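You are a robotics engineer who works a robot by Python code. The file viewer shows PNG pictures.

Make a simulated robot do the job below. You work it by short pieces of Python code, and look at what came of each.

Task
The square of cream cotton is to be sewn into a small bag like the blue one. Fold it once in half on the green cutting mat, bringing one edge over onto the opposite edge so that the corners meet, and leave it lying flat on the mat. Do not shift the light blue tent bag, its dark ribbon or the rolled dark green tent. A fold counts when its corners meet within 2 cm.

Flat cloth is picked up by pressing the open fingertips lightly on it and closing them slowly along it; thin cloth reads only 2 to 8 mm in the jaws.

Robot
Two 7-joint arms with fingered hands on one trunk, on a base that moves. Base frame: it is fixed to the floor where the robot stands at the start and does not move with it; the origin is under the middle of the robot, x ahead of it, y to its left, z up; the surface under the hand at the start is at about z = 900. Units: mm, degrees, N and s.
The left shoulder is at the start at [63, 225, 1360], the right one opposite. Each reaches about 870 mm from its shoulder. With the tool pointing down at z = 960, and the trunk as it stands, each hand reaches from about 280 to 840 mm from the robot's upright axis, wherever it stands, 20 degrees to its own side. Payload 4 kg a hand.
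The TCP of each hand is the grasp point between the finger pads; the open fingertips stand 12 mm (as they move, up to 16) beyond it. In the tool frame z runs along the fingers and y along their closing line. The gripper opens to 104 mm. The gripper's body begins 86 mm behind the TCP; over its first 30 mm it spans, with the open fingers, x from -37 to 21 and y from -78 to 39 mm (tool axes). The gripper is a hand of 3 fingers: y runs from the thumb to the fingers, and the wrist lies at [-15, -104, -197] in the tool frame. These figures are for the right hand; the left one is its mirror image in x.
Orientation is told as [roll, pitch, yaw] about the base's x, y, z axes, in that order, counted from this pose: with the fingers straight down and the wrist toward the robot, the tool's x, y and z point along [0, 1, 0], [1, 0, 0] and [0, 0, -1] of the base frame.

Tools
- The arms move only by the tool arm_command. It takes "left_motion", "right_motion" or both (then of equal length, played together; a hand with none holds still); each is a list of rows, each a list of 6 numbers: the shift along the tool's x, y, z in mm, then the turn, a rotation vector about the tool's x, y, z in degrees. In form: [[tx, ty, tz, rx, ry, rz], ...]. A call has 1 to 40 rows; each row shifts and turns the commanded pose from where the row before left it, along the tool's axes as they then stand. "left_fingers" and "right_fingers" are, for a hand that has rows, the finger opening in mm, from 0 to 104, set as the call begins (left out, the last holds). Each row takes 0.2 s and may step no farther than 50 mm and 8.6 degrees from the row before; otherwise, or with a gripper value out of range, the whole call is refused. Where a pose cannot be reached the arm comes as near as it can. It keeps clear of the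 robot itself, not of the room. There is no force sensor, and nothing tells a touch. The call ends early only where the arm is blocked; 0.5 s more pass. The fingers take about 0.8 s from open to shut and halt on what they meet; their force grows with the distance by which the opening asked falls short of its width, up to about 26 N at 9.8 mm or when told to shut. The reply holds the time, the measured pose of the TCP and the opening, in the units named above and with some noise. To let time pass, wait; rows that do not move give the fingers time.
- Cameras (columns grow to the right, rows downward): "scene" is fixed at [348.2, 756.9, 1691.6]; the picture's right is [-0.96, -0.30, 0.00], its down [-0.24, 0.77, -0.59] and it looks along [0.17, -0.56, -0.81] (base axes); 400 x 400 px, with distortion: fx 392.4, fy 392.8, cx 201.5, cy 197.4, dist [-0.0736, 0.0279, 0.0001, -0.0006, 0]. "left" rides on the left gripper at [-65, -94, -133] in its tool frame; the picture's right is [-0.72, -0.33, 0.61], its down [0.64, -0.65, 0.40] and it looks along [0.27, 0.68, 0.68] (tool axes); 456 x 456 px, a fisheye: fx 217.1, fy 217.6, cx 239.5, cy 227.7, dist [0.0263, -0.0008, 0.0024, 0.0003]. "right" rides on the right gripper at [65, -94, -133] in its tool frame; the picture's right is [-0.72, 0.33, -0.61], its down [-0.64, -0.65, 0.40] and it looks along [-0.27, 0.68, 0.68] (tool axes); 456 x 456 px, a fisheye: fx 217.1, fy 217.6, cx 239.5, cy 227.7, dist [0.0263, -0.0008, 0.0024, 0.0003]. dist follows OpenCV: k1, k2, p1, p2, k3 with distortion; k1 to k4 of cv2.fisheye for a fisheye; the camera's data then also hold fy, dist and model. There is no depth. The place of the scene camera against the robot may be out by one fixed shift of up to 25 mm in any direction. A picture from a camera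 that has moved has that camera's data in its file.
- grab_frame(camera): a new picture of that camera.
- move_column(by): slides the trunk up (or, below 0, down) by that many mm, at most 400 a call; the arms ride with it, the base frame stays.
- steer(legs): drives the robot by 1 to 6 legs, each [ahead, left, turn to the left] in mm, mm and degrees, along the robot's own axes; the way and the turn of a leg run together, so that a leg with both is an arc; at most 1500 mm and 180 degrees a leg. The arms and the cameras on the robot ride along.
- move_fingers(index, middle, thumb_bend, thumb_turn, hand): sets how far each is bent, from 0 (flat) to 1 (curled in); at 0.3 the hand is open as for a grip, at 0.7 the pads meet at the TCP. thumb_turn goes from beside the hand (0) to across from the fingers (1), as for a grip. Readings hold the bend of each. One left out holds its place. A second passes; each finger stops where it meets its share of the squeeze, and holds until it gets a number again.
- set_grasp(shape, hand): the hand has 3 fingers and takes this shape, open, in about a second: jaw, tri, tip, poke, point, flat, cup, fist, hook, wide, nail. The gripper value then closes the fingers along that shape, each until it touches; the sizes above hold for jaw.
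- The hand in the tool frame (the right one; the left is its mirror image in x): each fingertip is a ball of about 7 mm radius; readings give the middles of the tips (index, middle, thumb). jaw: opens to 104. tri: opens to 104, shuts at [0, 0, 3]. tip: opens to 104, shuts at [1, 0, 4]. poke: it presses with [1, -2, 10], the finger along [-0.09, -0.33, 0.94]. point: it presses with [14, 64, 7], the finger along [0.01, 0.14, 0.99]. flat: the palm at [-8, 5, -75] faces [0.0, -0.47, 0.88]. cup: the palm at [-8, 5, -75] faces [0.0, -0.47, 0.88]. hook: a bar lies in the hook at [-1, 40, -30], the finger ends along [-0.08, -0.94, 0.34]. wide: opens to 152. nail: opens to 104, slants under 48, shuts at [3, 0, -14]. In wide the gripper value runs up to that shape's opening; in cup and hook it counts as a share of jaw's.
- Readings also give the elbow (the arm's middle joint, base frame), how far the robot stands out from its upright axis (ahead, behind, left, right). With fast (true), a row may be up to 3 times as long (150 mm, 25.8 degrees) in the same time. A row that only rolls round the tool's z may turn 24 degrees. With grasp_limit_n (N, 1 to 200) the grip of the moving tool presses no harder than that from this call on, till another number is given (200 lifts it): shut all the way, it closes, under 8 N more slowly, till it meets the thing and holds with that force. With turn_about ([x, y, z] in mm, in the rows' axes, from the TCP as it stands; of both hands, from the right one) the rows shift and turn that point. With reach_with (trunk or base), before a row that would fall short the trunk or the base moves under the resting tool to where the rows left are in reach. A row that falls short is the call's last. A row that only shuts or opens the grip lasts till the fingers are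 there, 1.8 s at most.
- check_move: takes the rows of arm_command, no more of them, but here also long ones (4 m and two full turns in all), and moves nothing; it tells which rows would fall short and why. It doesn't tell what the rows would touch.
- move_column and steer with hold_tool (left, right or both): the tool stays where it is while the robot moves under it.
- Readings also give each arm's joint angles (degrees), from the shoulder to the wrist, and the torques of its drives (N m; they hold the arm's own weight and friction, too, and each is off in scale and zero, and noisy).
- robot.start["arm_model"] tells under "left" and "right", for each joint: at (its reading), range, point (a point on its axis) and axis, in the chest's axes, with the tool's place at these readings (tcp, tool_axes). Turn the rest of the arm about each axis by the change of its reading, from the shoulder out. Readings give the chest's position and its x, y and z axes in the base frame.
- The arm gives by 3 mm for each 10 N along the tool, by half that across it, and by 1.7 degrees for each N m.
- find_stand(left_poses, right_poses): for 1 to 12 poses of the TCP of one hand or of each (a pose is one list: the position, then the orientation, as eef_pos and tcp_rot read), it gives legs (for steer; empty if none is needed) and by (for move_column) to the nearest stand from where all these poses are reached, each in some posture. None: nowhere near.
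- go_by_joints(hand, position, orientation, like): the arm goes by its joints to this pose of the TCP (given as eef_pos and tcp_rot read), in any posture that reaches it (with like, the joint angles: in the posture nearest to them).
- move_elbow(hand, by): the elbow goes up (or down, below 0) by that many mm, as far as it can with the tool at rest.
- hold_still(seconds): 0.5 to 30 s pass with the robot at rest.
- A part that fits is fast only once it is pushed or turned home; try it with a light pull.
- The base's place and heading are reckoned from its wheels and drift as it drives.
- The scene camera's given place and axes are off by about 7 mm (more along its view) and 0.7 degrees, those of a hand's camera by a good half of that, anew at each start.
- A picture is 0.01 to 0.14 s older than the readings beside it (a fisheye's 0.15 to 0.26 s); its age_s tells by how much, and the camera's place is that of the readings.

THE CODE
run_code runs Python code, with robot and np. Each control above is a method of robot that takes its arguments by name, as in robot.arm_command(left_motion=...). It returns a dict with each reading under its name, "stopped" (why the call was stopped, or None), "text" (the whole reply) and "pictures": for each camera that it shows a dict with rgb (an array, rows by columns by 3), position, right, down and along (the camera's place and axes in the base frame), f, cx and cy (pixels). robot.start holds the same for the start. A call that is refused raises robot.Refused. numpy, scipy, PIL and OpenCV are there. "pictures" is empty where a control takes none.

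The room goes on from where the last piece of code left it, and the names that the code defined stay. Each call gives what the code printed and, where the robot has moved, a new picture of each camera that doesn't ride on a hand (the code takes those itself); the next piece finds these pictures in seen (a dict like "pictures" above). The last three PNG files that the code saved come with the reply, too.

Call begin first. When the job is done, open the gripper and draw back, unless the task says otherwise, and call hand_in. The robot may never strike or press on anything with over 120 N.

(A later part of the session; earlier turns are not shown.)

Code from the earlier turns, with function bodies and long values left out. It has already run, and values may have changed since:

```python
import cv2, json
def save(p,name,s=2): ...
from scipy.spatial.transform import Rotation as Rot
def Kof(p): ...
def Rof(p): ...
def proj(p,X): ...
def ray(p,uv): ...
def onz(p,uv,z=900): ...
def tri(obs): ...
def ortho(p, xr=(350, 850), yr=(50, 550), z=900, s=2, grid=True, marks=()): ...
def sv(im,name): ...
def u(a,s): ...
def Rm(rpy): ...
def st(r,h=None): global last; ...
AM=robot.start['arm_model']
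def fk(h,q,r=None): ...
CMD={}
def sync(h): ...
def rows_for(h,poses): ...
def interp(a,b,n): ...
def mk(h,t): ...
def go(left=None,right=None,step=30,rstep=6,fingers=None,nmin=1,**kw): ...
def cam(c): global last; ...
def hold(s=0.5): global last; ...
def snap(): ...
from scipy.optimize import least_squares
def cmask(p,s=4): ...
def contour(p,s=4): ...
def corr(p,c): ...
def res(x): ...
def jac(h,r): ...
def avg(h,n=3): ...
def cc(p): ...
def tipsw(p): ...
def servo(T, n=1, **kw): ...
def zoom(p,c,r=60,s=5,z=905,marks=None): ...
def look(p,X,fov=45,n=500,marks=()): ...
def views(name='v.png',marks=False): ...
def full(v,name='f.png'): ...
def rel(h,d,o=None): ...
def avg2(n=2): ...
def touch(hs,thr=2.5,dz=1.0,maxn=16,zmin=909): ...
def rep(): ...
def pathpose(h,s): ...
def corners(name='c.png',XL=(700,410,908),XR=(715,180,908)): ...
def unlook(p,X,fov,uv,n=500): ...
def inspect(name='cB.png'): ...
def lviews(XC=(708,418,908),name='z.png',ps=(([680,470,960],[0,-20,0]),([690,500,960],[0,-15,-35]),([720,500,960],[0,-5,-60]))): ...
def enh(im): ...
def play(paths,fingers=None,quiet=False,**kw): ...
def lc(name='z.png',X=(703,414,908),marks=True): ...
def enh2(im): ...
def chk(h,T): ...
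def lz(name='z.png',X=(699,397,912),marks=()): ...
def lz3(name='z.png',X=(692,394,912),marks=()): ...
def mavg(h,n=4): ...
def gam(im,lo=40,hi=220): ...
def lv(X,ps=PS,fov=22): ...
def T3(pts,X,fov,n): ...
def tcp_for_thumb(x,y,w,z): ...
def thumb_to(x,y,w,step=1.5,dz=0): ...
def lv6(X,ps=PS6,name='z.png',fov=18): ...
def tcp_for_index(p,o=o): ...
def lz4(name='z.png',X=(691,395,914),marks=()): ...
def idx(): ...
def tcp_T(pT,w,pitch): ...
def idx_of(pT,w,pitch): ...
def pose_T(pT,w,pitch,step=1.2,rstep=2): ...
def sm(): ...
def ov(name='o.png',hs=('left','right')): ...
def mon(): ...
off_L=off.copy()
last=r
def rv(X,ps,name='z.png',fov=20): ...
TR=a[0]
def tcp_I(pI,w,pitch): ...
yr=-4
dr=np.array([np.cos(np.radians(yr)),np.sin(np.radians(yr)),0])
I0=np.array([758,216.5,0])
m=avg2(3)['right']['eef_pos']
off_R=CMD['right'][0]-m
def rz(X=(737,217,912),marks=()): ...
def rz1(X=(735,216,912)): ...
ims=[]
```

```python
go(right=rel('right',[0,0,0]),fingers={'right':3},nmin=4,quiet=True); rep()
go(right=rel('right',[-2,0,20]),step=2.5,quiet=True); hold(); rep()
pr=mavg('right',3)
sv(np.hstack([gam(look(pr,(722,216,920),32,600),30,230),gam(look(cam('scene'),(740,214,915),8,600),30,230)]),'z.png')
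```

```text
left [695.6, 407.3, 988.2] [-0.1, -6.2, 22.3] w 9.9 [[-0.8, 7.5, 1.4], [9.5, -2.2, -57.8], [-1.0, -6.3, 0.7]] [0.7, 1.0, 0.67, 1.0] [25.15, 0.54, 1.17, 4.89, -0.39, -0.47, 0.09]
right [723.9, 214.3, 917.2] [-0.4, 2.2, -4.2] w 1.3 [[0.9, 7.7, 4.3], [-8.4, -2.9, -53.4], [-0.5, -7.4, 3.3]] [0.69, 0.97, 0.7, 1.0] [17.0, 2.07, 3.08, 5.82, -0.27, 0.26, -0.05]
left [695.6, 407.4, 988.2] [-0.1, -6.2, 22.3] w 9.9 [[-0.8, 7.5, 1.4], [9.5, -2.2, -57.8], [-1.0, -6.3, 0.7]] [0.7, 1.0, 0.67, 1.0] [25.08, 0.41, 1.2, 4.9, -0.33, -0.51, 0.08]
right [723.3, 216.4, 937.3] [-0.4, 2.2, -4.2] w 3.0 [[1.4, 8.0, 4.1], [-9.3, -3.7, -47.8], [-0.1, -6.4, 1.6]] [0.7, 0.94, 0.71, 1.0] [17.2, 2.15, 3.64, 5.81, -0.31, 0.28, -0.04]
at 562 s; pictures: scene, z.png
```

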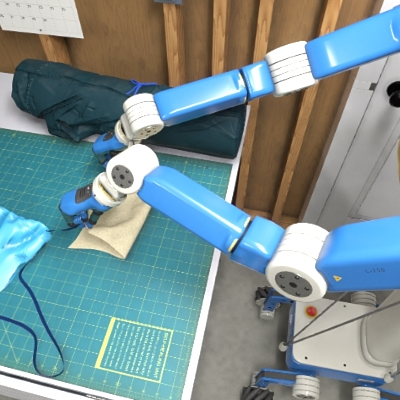

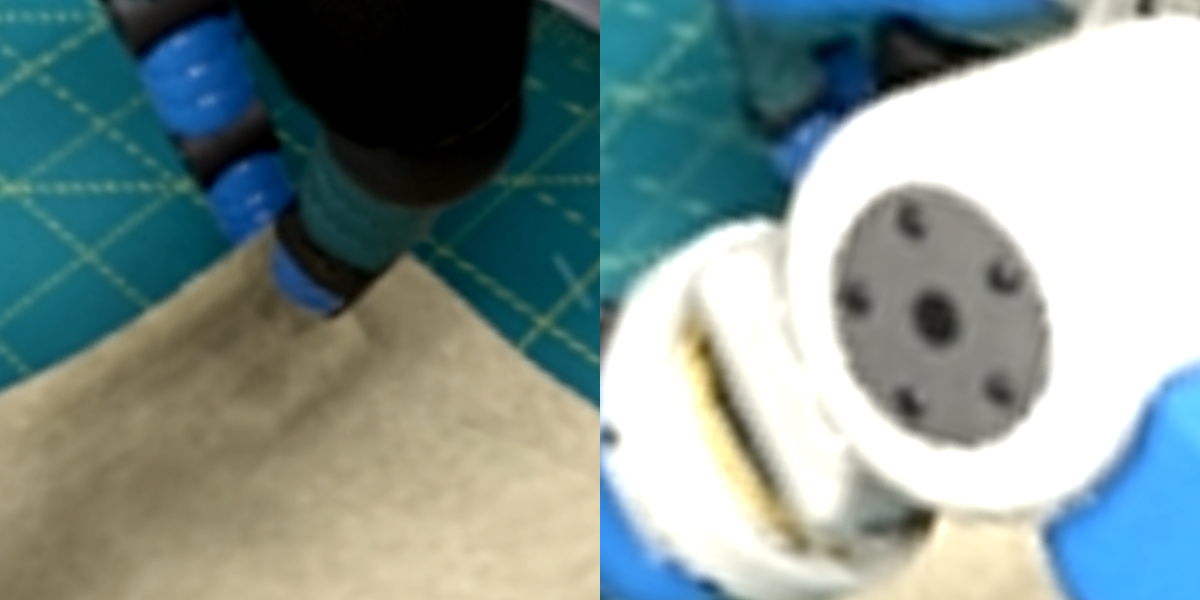

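```python
def both(pL,oL,pR,oR,step=5,**kw):
    go(left=(np.array(pL,float)+off_L,oL),right=(np.array(pR,float)+off_R,oR),step=step,rstep=2,quiet=True,**kw)
    print(last['left_eef_pos'],last['right_eef_pos'],last['left_gripper_width'],last['right_gripper_width'])
def ov2(name='o.png',xr=(440,790),marks=()):
    hold(); v=snap()
    sv(np.hstack([ortho(cc(v[h]),xr,(130,480),904,2,marks=marks) for h in v]),name); return v
both([680,412,992],[0,-6,12],[690,198,980],[0,-3,2])
both([635,418,1008],[0,-8,8],[635,195,1008],[0,-6,2])
v=ov2('o0.png',marks=[(749,434),(733,188)])
both([560,418,1000],[0,-12,5],[560,194,1000],[0,-12,2])
both([515,418,960],[0,-15,5],[510,194,960],[0,-15,2])
v=ov2('o1.png',marks=[(749,434),(733,188)]); full(v)
```

```text
[678.6, 413.0, 989.1] [691.7, 198.2, 979.5] 9.9 2.4
[637.2, 416.6, 1005.5] [634.7, 194.1, 1009.2] 9.9 2.4
t: 572.8
left_eef_pos: [625.9, 416.0, 1004.7]
left_tcp_rot: [0.5, -8.7, 9.2]
left_gripper_width: 9.9
left_shape: tip
left_bend: [0.7, 1.0, 0.67, 1.0]
left_fingertips: [[-0.8, 7.5, 1.4], [9.5, -2.2, -57.8], [-1.0, -6.3, 0.7]]
left_joint angles: [24.7, -10.8, 3.5, 91.2, 163.1, 68.8, -172.9]
left_joint
Traceback (most recent call last):
  File "code76", line 11, in <module>
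    both([560,418,1000],[0,-12,5],[560,194,1000],[0,-12,2])
    ~~~~^^^^^^^^^^^^^^^^^^^^^^^^^^^^^^^^^^^^^^^^^^^^^^^^^^^
  File "code76", line 3, in both
    go(left=(np.array(pL,float)+off_L,oL),right=(np.array(pR,float)+off_R,oR),step=step,rstep=2,quiet=True,**kw)
    ~~^^^^^^^^^^^^^^^^^^^^^^^^^^^^^^^^^^^^^^^^^^^^^^^^^^^^^^^^^^^^^^^^^^^^^^^^^^^^^^^^^^^^^^^^^^^^^^^^^^^^^^^^^^
  File "code5", line 32, in go
    return play({h:interp(CMD[h],t,n) for h,t in T.items()},fingers,**kw)
  File "code30", line 8, in play
    print(r['text'][:300]); sync(h); raise RuntimeError(f'{h} off by {e:.1f} mm {ea:.1f} deg')
                                     ^^^^^^^^^^^^^^^^^^^^^^^^^^^^^^^^^^^^^^^^^^^^^^^^^^^^^^^^^
RuntimeError: left off by 68.7 mm 5.4 deg
at 573 s; pictures: scene, o0.png
```

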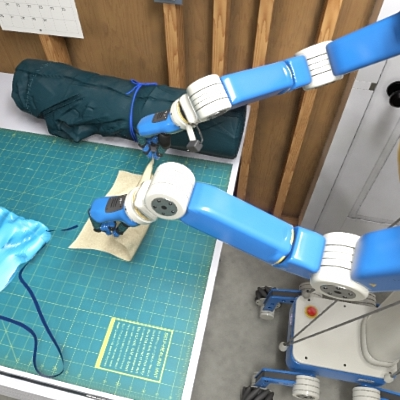

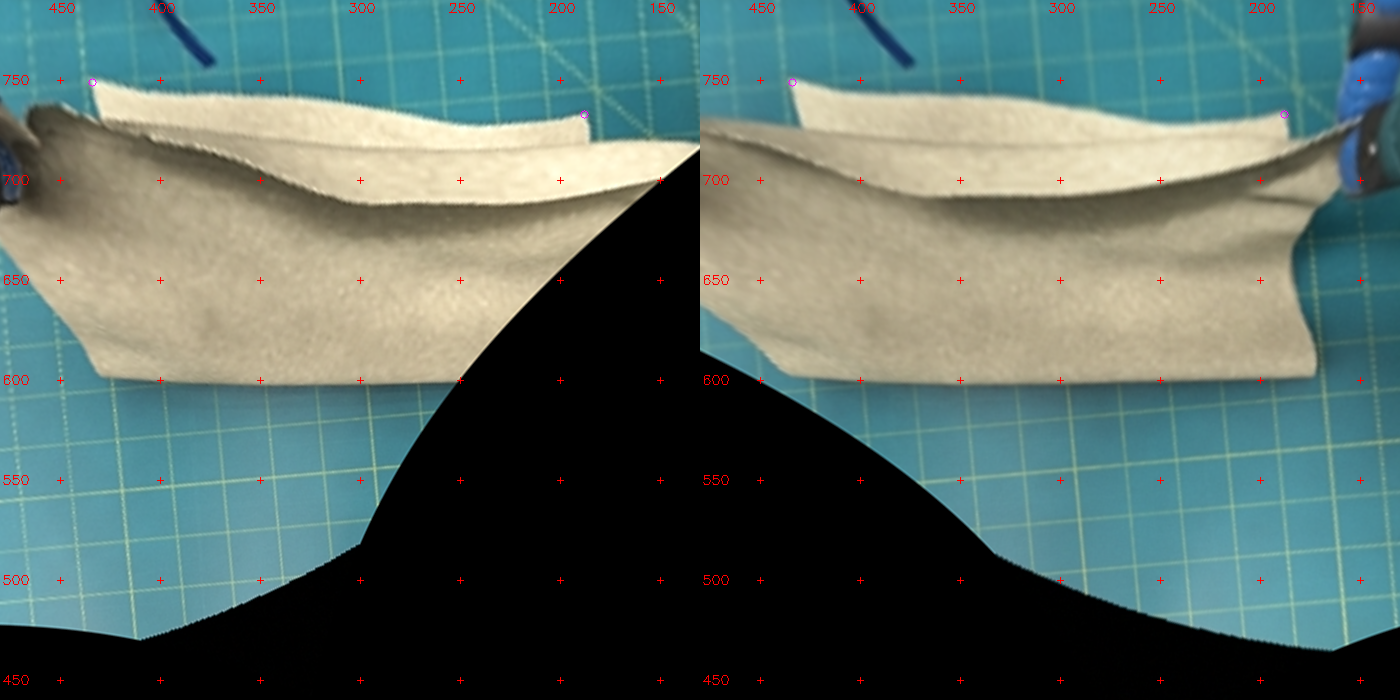

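```python
a_=avg2(3)
for h in CMD: CMD[h]=(a_[h]['eef_pos'],Rm(a_[h]['tcp_rot']))
off_L=np.zeros(3); off_R=np.zeros(3)
st(last); print(last['left_elbow'],last['right_elbow'])
for yw in [20,30]:
    T=[([620,417,1005],[0,-8,yw]),([560,418,1000],[0,-12,yw]),([515,418,960],[0,-15,yw]),([470,418,940],[0,-15,yw])]
    chk('left',T)
def ik(h,pos,o,q0,w_lim=True):
    rng=np.array(AM[h]['range']); Rt=Rm(o)
    def f(q):
        p,Rr,_=fk(h,q); mid=rng.mean(1); half=(rng[:,1]-rng[:,0])/2
        return np.r_[p-pos,3*np.degrees(Rot.from_matrix(Rr@Rt.T).as_rotvec()) if abs(np.linalg.det(Rr)-1)<.1 else 0,0.05*np.maximum(0,np.abs(q-mid)-(half-25))]
    s=least_squares(f,np.clip(q0,rng[:,0]+.1,rng[:,1]-.1),bounds=(rng[:,0],rng[:,1])); return s.x.round(0),np.linalg.norm(s.fun[:6]).round(1)
for yw in [10,20,30]:
    for pos,pt in [([620,417,1005],-8),([560,418,1000],-12),([470,418,940],-15),([700,420,925],5)]:
        print(yw,pos,ik('left',np.array(pos,float),[0,pt,yw],np.array(last['left_joint angles'])))
```

```text
t 576.6 stopped None
  left [625.4, 416.2, 1004.5] [0.5, -8.7, 9.2] w 9.9 q [24.6, -10.8, 3.5, 91.3, 163.1, 68.7, -172.9]
  right [621.5, 193.9, 1007.1] [-0.3, -6.8, 1.5] w 2.4 q [36.1, 26.8, -39.9, 95.7, 9.0, -77.0, 54.1]
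[185.1, 403.6, 1078.9] [293.4, -72.0, 1140.6]
every row is in reach
left fingertips at the last pose, as now bent (base frame): [[479.0, 420.0, 939.0], [452.0, 421.0, 994.0], [467.0, 415.0, 937.0]]
every row is in reach
left fingertips at the last pose, as now bent (base frame): [[478.0, 421.0, 939.0], [452.0, 418.0, 995.0], [467.0, 414.0, 937.0]]
10 [620, 417, 1005] (array([  24.,  -10.,    3.,   92.,  164.,   70., -172.]), np.float64(0.1))
10 [560, 418, 1000] (array([  11.,   -9.,   -4.,  106.,  164.,   69., -171.]), np.float64(0.1))
10 [470, 418, 940] (array([  -6.,   10.,  -22.,  116.,  163.,   61., -149.]), np.float64(0.0))
10 [700, 420, 925] (array([  50.,   -8.,   25.,   43.,  159.,   57., -172.]), np.float64(0.1))
20 [620, 417, 1005] (array([  25.,   -5.,   -5.,   90.,  159.,   74., -154.]), np.float64(0.0))
20 [560, 418, 1000] (array([  13.,   -3.,  -12.,  105.,  157.,   74., -152.]), np.float64(0.0))
20 [470, 418, 940] (array([  -7.,   -0.,  -20.,  114.,  150.,   62., -146.]), np.float64(0.0))
20 [700, 420, 925] (array([  51.,   -9.,   26.,   42.,  150.,   57., -159.]), np.float64(0.0))
30 [620, 417, 1005] (array([  27.,   -7.,   -5.,   88.,  150.,   77., -144.]), np.float64(0.0))
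30 [560, 418, 1000] (array([  15.,   -4.,  -14.,  102.,  148.,   79., -141.]), np.float64(0.0))
30 [470, 418, 940] (array([  -4.,    1.,  -24.,  111.,  142.,   71., -132.]), np.float64(0.0))
30 [700, 420, 925] (array([  53.,   -9.,   26.,   39.,  143.,   59., -145.]), np.float64(0.0))
at 577 s; pictures: scene
```

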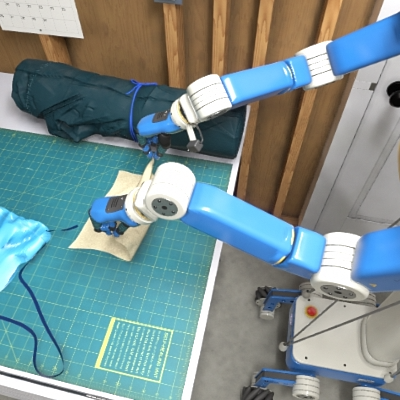

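```python
both([618,417,1005],[0,-8,22],[616,194,1006],[0,-8,12]); print(last['left_joint angles'])
both([560,418,1000],[0,-12,22],[556,194,1000],[0,-12,12]); print(last['left_joint angles'])
both([515,418,960],[0,-15,22],[503,194,960],[0,-15,12]); print(last['left_joint angles'])
v=ov2('o1.png',marks=[(749,434),(733,188)]); full(v)
```

```text
[618.4, 416.3, 1004.9] [618.1, 195.5, 1005.3] 9.9 2.4
[25.0, -4.0, -7.2, 90.8, 158.0, 75.3, -150.1]
[561.5, 417.1, 1001.1] [556.6, 195.5, 998.6] 9.9 2.4
[14.6, 3.1, -17.5, 104.6, 158.2, 77.3, -143.3]
[515.0, 417.1, 959.5] [505.3, 195.3, 959.0] 9.9 2.4
[5.8, 9.3, -25.4, 108.7, 154.6, 72.2, -133.8]
at 588 s; pictures: scene, o1.png, f.png
```

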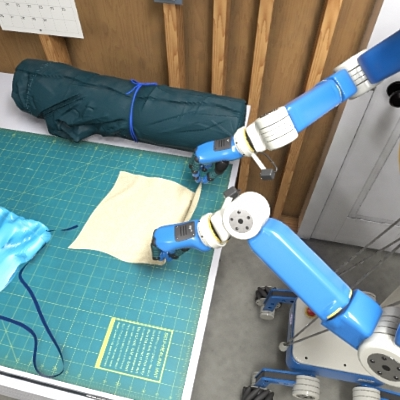

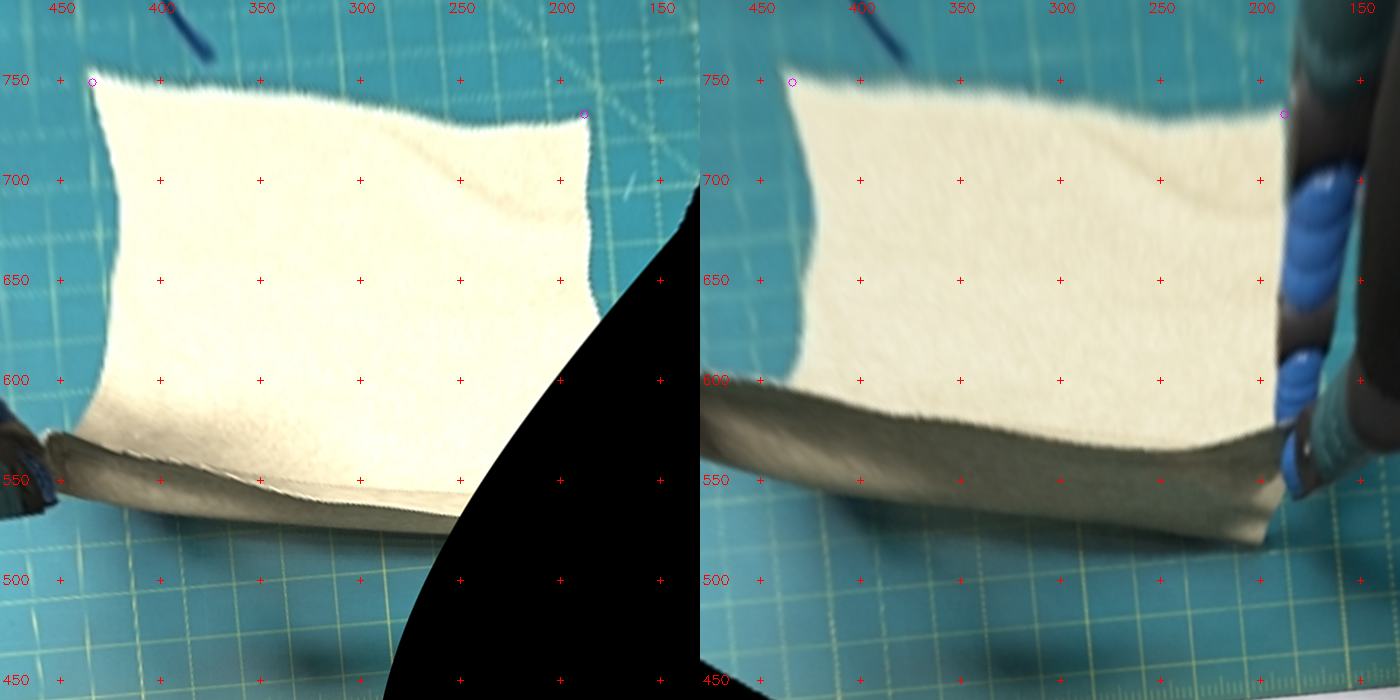

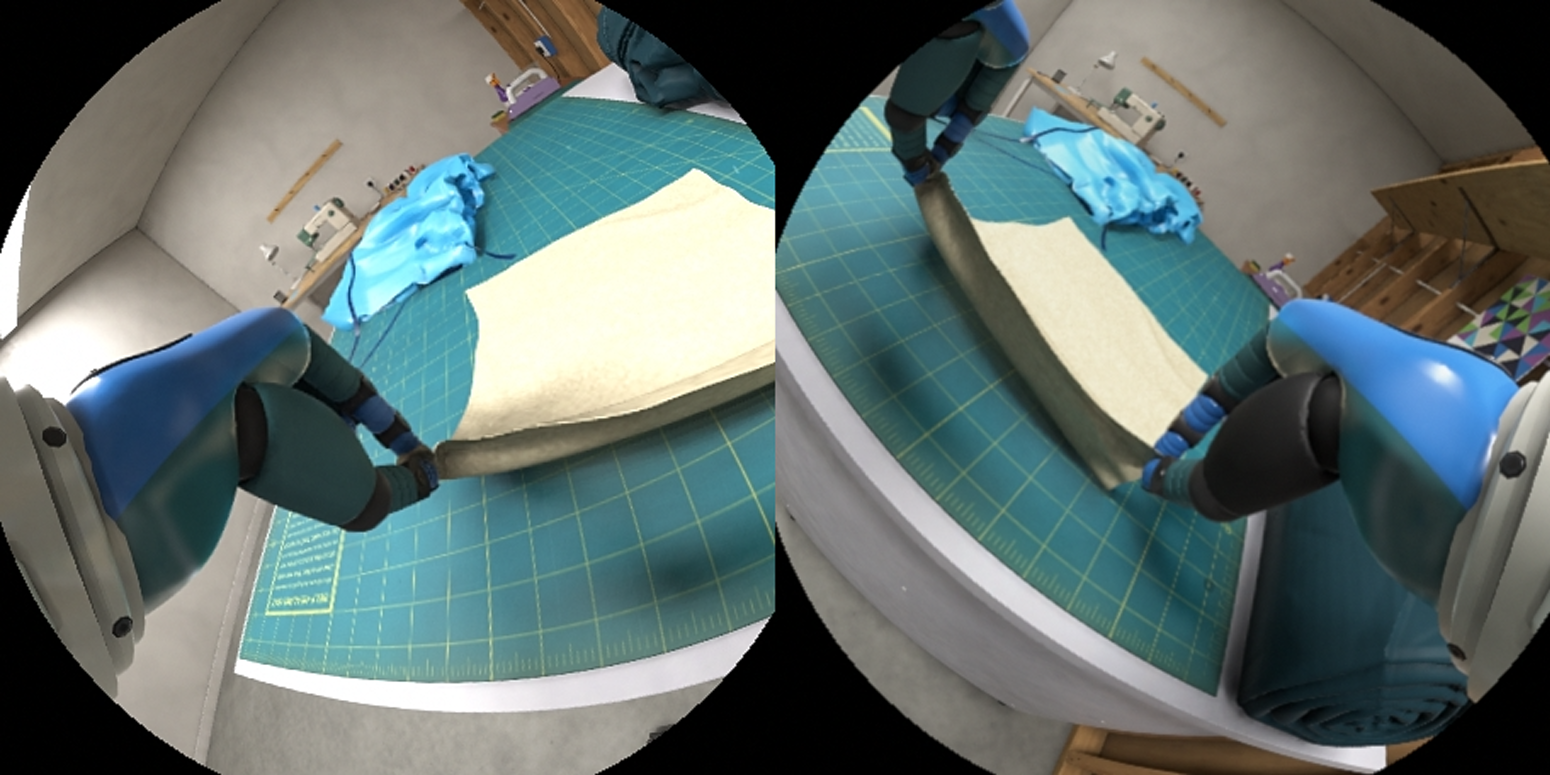

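```python
both([490,418,940],[0,-18,22],[480,191,940],[0,-18,12],step=4)
both([452,412,930],[0,-18,22],[456,185,930],[0,-18,12],step=3); print(last['left_joint angles'])
v=ov2('o1.png',xr=(420,790),marks=[(749,434),(733,188)]); full(v)
```

```text
[492.5, 417.9, 940.3] [480.5, 192.3, 939.5] 9.9 2.4
[454.2, 410.4, 927.9] [457.3, 185.2, 930.2] 10.8 2.4
[-5.1, 12.6, -32.0, 113.9, 145.5, 67.2, -125.8]
at 597 s; pictures: scene, o1.png, f.png
```

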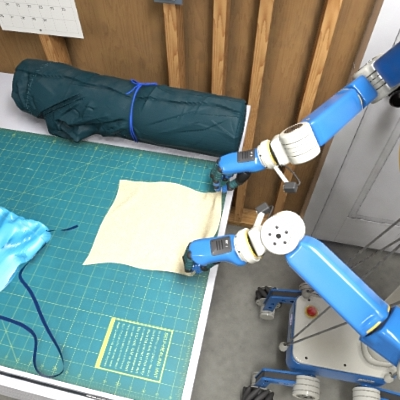

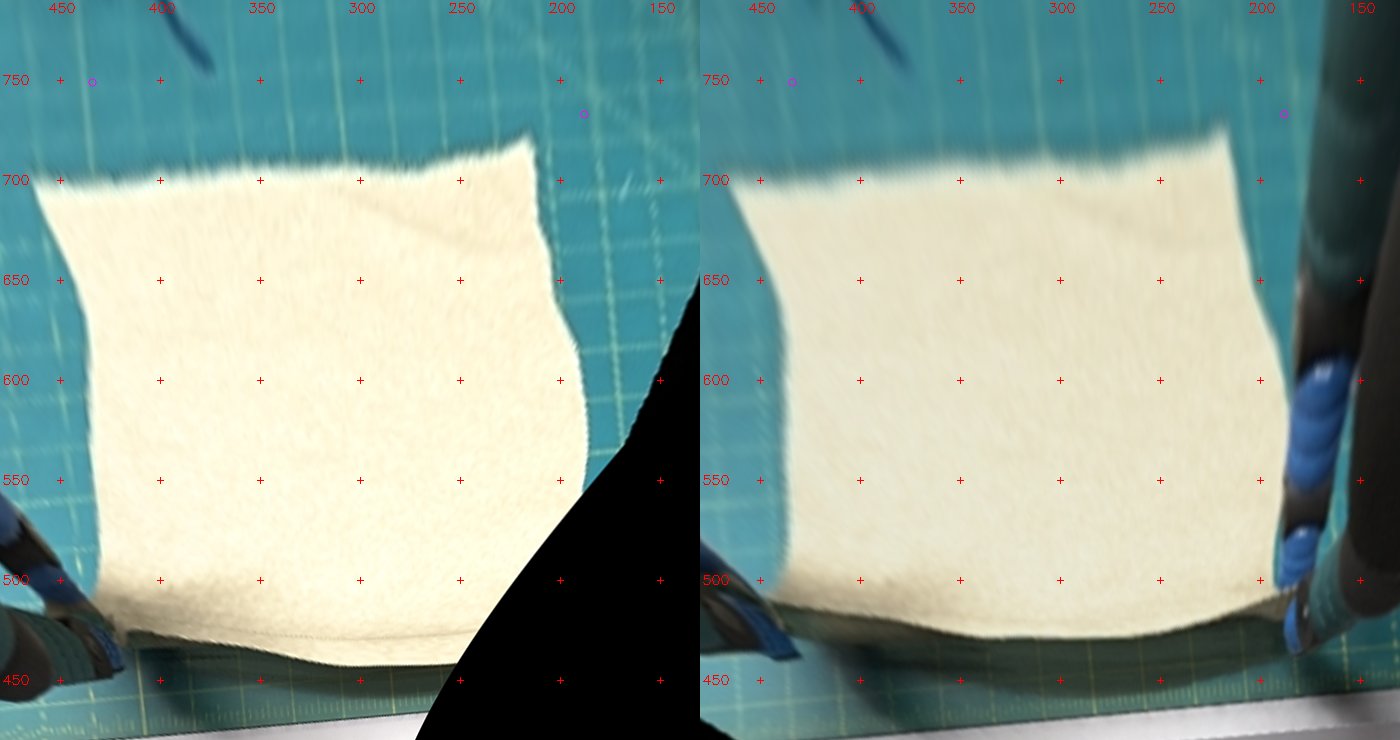

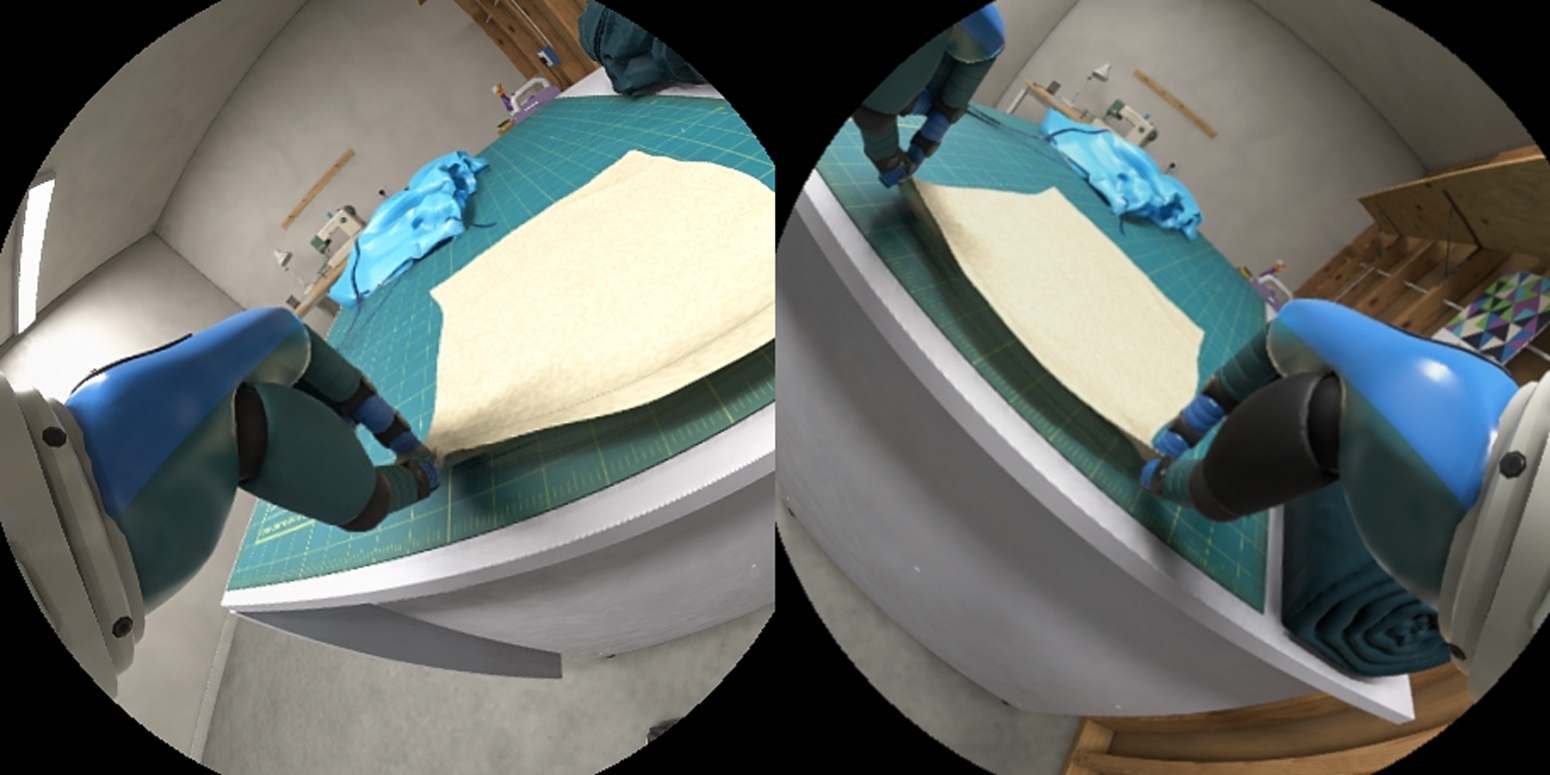

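```python
both([450,410,919],[0,-15,22],[456,185,926],[0,-18,12],step=2)
go(left=rel('left',[0,0,1]),fingers={'left':18},nmin=4,quiet=True); rep()
go(left=rel('left',[0,0,4]),fingers={'left':40},nmin=4,quiet=True)
go(left=rel('left',[0,0,45]),step=6,quiet=True)
go(left=([470,500,1020],[0,-10,22]),step=20,quiet=True)
r=robot.go_by_joints(hand='left',position=[470,520,1060],orientation=[0,0,0],like=[15,40,-30,120,20,-85,40]); st(r)
a_=avg2(3); CMD['left']=(a_['left']['eef_pos'],Rm(a_['left']['tcp_rot']))
X=(440,420,908)
W=lv6(X,[([470,470,960],[0,5,10]),([450,480,955],[0,-10,-25]),([490,480,955],[0,-25,15])],fov=22)
```

```text
[451.5, 408.6, 918.5] [454.5, 187.8, 925.5] 10.8 2.4
left [452.3, 408.1, 919.7] [-0.1, -14.9, 22.0] w 15.4 [[0.2, 15.2, 3.8], [7.7, -3.0, -47.0], [0.1, -16.6, 3.9]] [0.62, 0.93, 0.64, 1.0] [8.8, -1.08, 1.36, 4.21, -0.03, -0.21, 0.02]
right [454.5, 187.9, 925.8] [0.1, -18.0, 12.2] w 2.4 [[1.4, 8.0, 4.1], [-9.3, -3.7, -47.8], [-0.2, -6.6, 2.3]] [0.7, 0.94, 0.71, 1.0] [6.49, 1.61, 3.89, 6.76, -0.55, 0.27, -0.04]
t 610.0 stopped None
  left [469.6, 519.8, 1060.6] [0.2, -0.1, 0.1] w 39.9 q [14.3, 48.0, -16.1, 123.6, 34.1, -81.5, 33.9]
  right [456.8, 187.4, 926.3] [0.1, -18.0, 12.2] w 2.4 q [7.1, 34.2, -49.9, 118.0, -19.4, -61.8, 61.7]
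[[402.0, 391.0, 1100.0], [319.0, 471.0, 1068.0], [371.0, 380.0, 1035.0]]
at 621 s; pictures: scene, z.png
```

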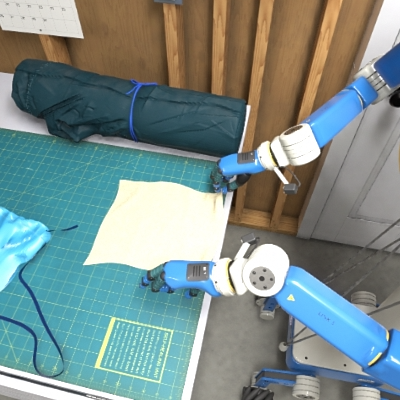

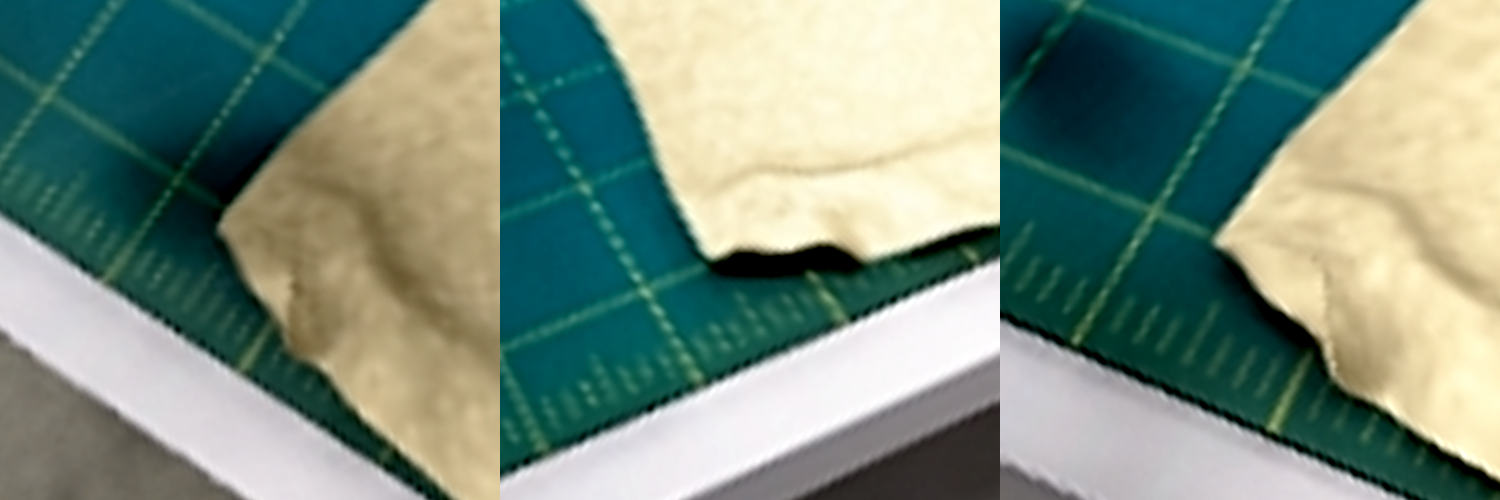

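```python
X=(436,415,908)
W=lv6(X,[([470,460,945],[0,10,20]),([465,455,950],[0,-15,45]),([490,470,945],[0,15,-5]),([450,475,950],[0,-10,-40]),([480,470,950],[0,-40,0]),([470,450,950],[0,-35,40])],fov=16)
print(last['left_joint angles'])
```

```text
[[426.0, 376.0, 1092.0], [422.0, 321.0, 1053.0], [428.0, 412.0, 1097.0], [320.0, 499.0, 1064.0], [322.0, 405.0, 991.0], [394.0, 301.0, 1004.0]]
[-1.0, 12.3, -37.8, 105.7, -60.3, -77.2, 78.2]
at 641 s; pictures: scene, z.png
```

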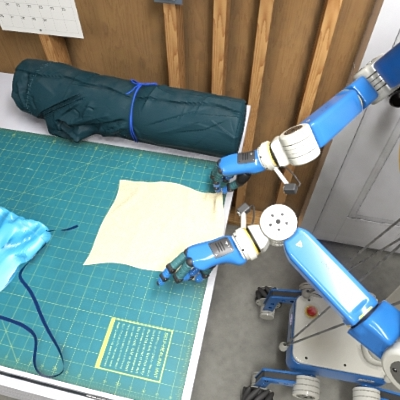

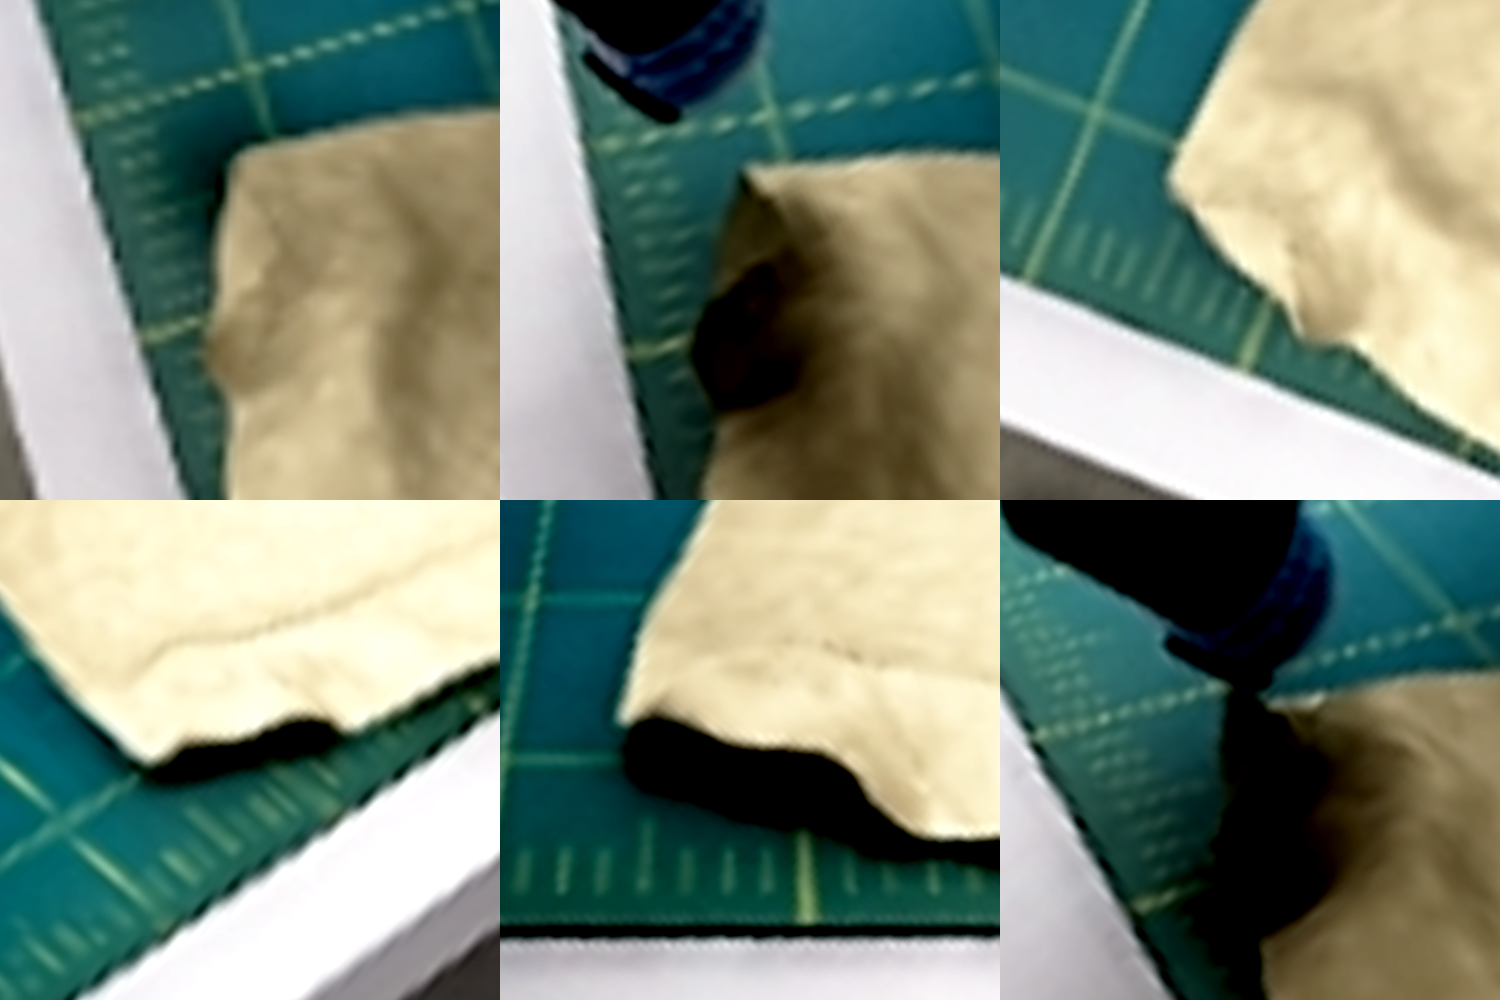

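```python
print('point',T3({0:(280,252),1:(287,250),2:(290,238)},X,16,500))
print('cL',T3({0:(238,157),1:(248,172),2:(170,180),3:(150,268),4:(120,222)},X,16,500))
print('cR',T3({0:(212,335),1:(195,335),2:(285,305),4:(330,255),3:(310,215)},X,16,500))
sv(np.hstack([enh2(look(W[i],(436,414,909),9,500)) for i in (0,2)]+[gam(look(W[1],(436,414,909),10,500),30,170)]),'z.png')
sv(gam(ortho(cc(W[2]),(405,485),(375,455),909,9),60,250),'o.png')
```

```text
point (array([438.9, 412.4, 912.1]), array([0.9, 0.4, 0.6]))
cL (array([438.1, 425.6, 908.3]), array([1.3, 1.7, 0.7, 2. , 0.2]))
cR (array([431.5, 407.6, 910.7]), array([1.6, 3.2, 1.8, 1.1, 2.4]))
at 641 s; pictures: z.png, o.png
```

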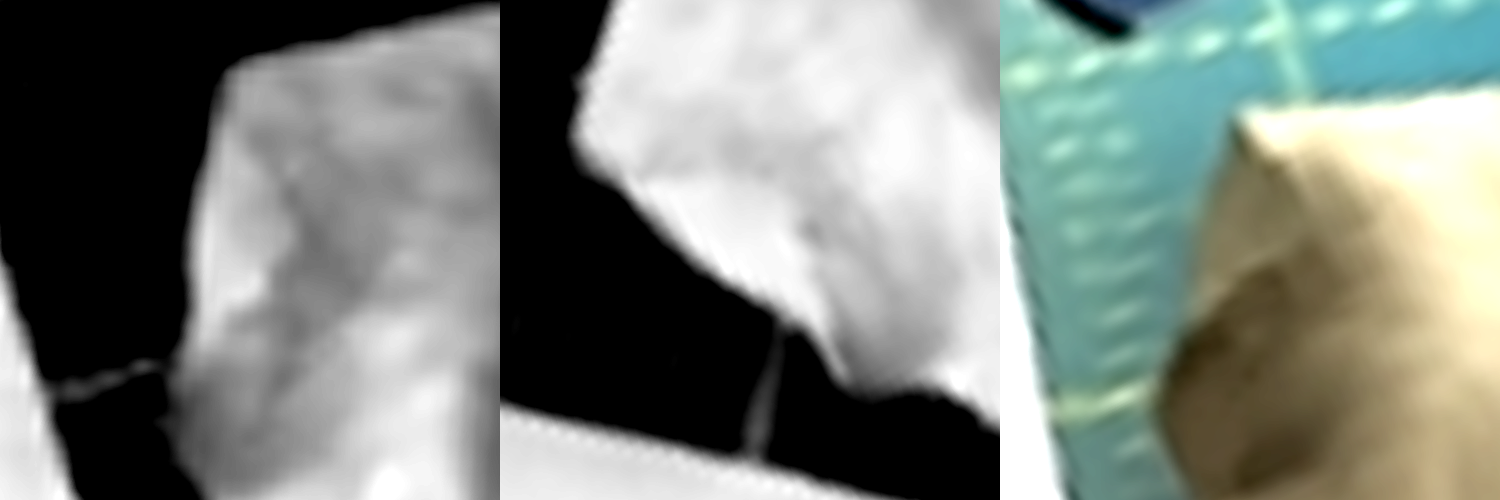

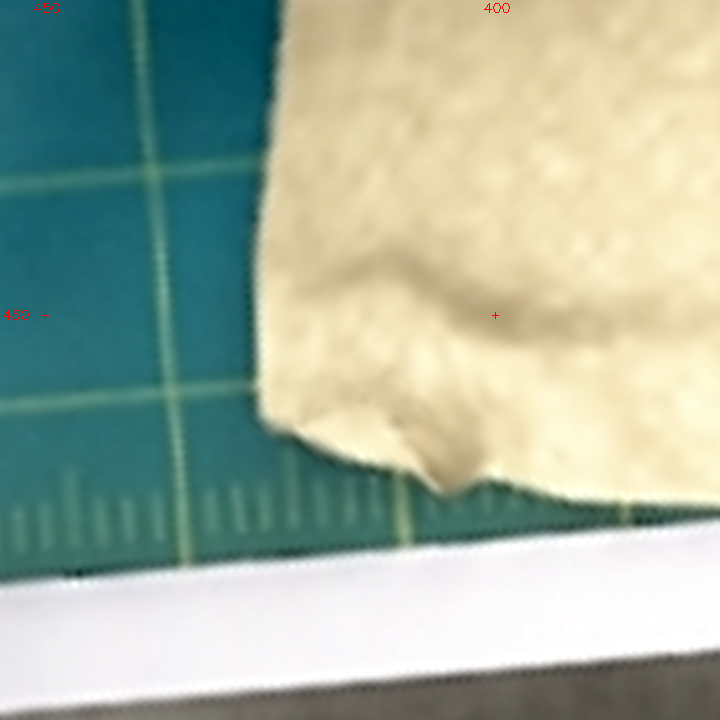

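```python
yaw=15; d=np.array([np.cos(np.radians(yaw)),np.sin(np.radians(yaw)),0])
o=[0,12,yaw]; wI=44; itool=np.array([0,wI/2+6.8,4.0])
e=np.array([0.94,-0.34,0]); PT=np.array([439,412.4,912.1]); I0=PT+13*e
def tI(p): return np.array(p,float)-Rm(o)@itool
go(left=([460,440,970],[0,0,yaw]),step=20,fingers={'left':wI},quiet=True)
go(left=(tI([I0[0],I0[1],940]),o),step=15); print(last['left_joint angles'])
go(left=(tI([I0[0],I0[1],926]),None),step=6,quiet=True)
servo({'left':tI([I0[0],I0[1],918])})
servo({'left':tI([I0[0],I0[1],912])})
X4=(439,413,911)
def lz5(marks=(),X=None,f=(17,11)):
    X=X or X4
    return np.hstack([gam(look(mavg('left',3),X,f[0],390,marks=marks),30,240),gam(look(mavg('right',3),X,f[1],390,marks=marks),30,240)])
hold(); print(idx()); sv(cv2.resize(lz5([PT]),None,fx=1.7,fy=1.7,interpolation=cv2.INTER_CUBIC),'z.png')
```

```text
left t 644.4 [426.2, 400.0, 949.2] [0.1, 12.2, 15.2] err [ 1.4 -0.9 -0.7] w 43.1
[7.9, 15.3, -24.7, 116.2, 1.8, -96.6, 39.0]
[451.4 407.7 913.5]
at 650 s; pictures: scene, z.png
```

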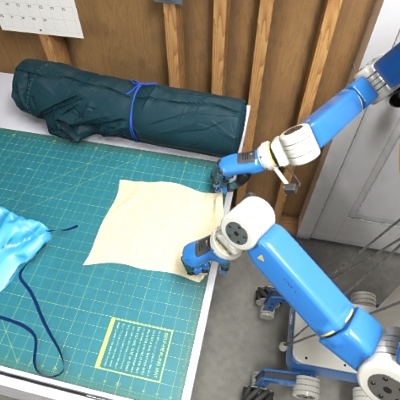

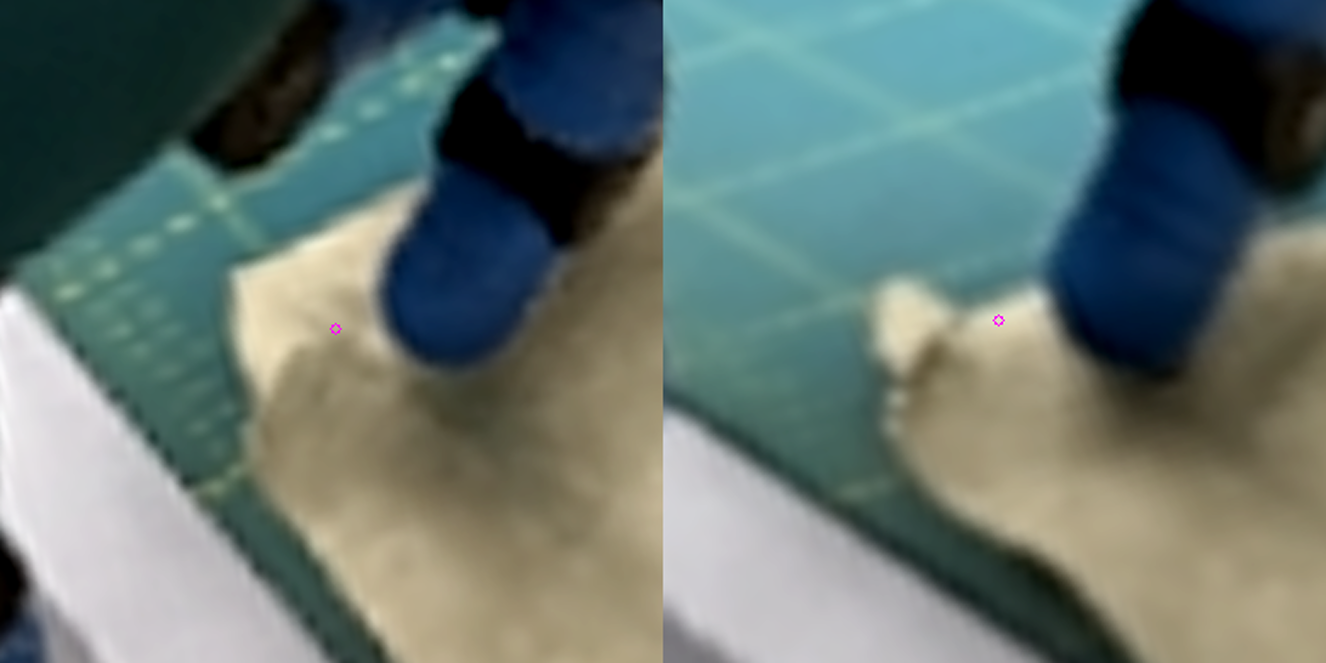

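```python
pl,pr=mavg('left',2),mavg('right',2)
P_=tri([unlook(pl,X4,17,np.array([312,335])/1.7,390),unlook(pr,X4,11,np.array([958-663,322])/1.7,390)]); print(P_)
print(tri([unlook(pl,X4,17,np.array([232,272])/1.7,390),unlook(pr,X4,11,np.array([885-663,283])/1.7,390)]))
m=avg2(3)['left']['eef_pos']; off=CMD['left'][0]-m; print(m+Rm(o)@itool)
ims=[]
for mv in [-3*e+[0,0,-1.3],-3*e,-3*e,-2*e]:
    go(left=rel('left',mv),step=1,quiet=True); print(idx()); ims.append(lz5(X=(436,414,911)))
sv(np.vstack([np.hstack(ims[:2]),np.hstack(ims[2:])]),'z.png')
```

```text
(array([436.427902  , 413.00053573, 912.47977663]), [np.float64(0.49365244639841827), np.float64(0.4936524463983961)])
(array([434.76064155, 422.05044063, 912.37803999]), [np.float64(0.24174669175545185), np.float64(0.2417466917553195)])
[451.90745016 407.17585495 912.1995529 ]
[447.2 409.4 913.9]
[444.9 410.2 912.9]
[442.9 411.8 913. ]
[438.8 413.  912.9]
at 655 s; pictures: scene, z.png
```

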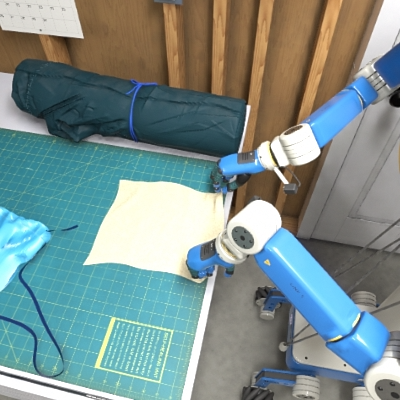

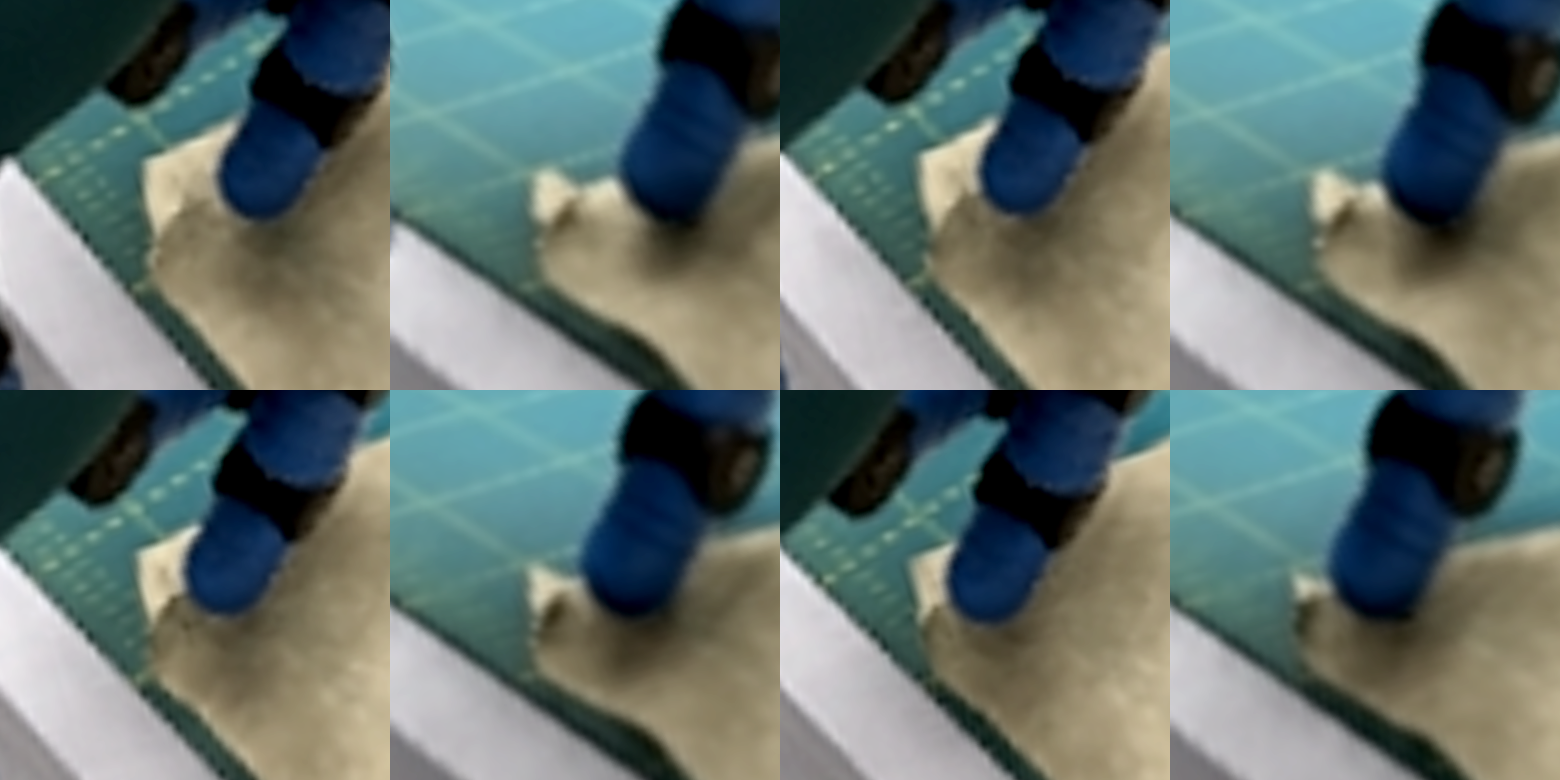

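```python
ims=[]
for mv in [-1.5*e+[0,0,2.5],-2*e+[0,0,2.5],-3*e+[0,0,1],-4*e+[0,0,-1]]:
    go(left=rel('left',mv),step=0.8,quiet=True); print(idx()); ims.append(lz5(X=(433,415,911)))
sv(np.vstack([np.hstack(ims[:2]),np.hstack(ims[2:])]),'z.png')
```

```text
[438.9 414.7 916.9]
[438.6 414.5 917.1]
[433.6 415.3 916.7]
[430.9 415.3 918. ]
at 660 s; pictures: scene, z.png
```

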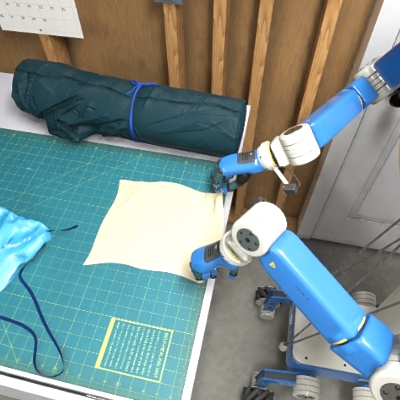

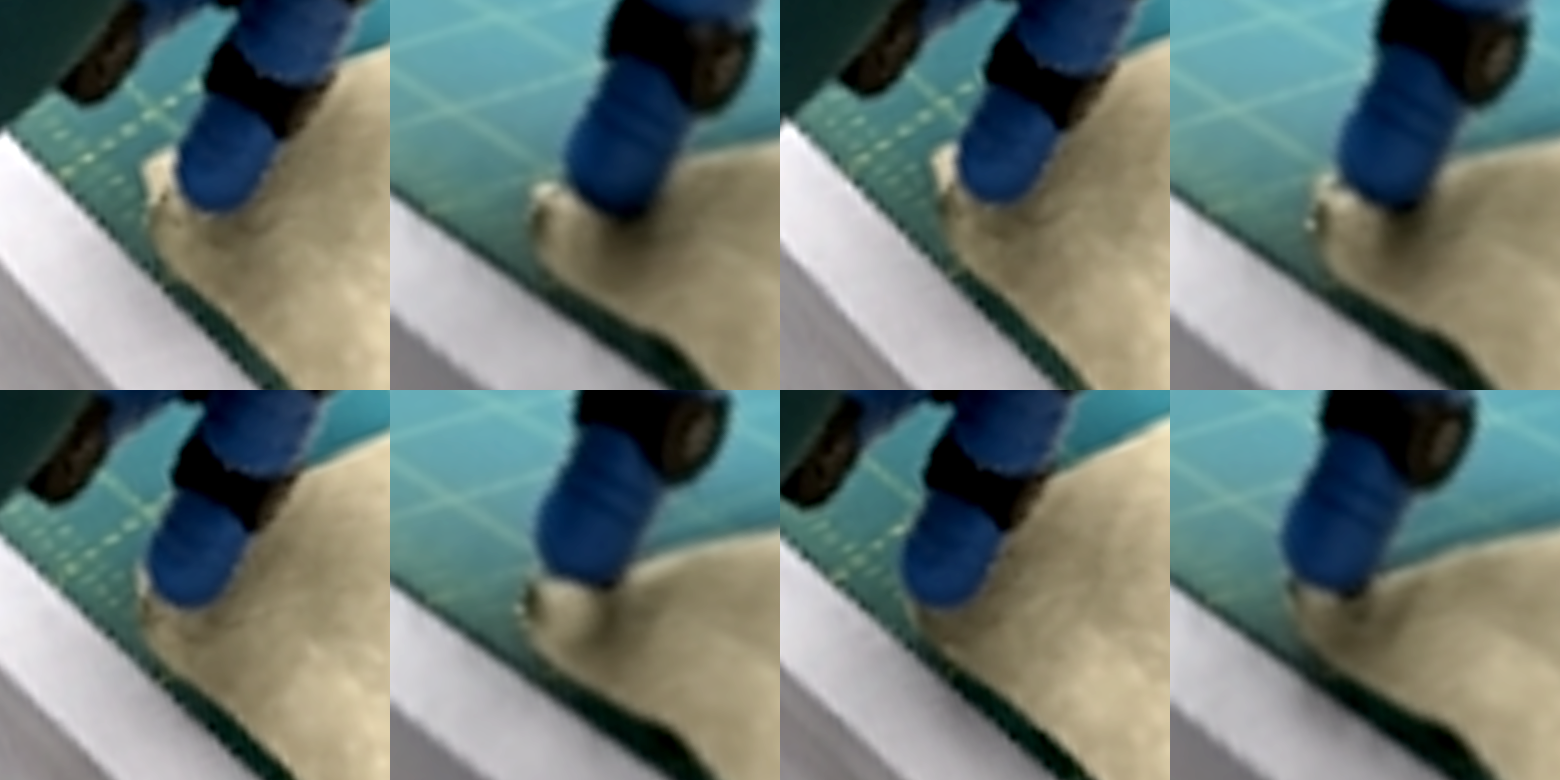

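```python
go(left=rel('left',[-4,1,8]),step=2,quiet=True)
go(left=rel('left',[25,25,22]),step=8,quiet=True); hold()
X4=(434,415,910)
sv(cv2.resize(lz5(f=(14,10)),None,fx=1.8,fy=1.8,interpolation=cv2.INTER_CUBIC),'z.png')
```

```text
at 663 s; pictures: scene, z.png
```

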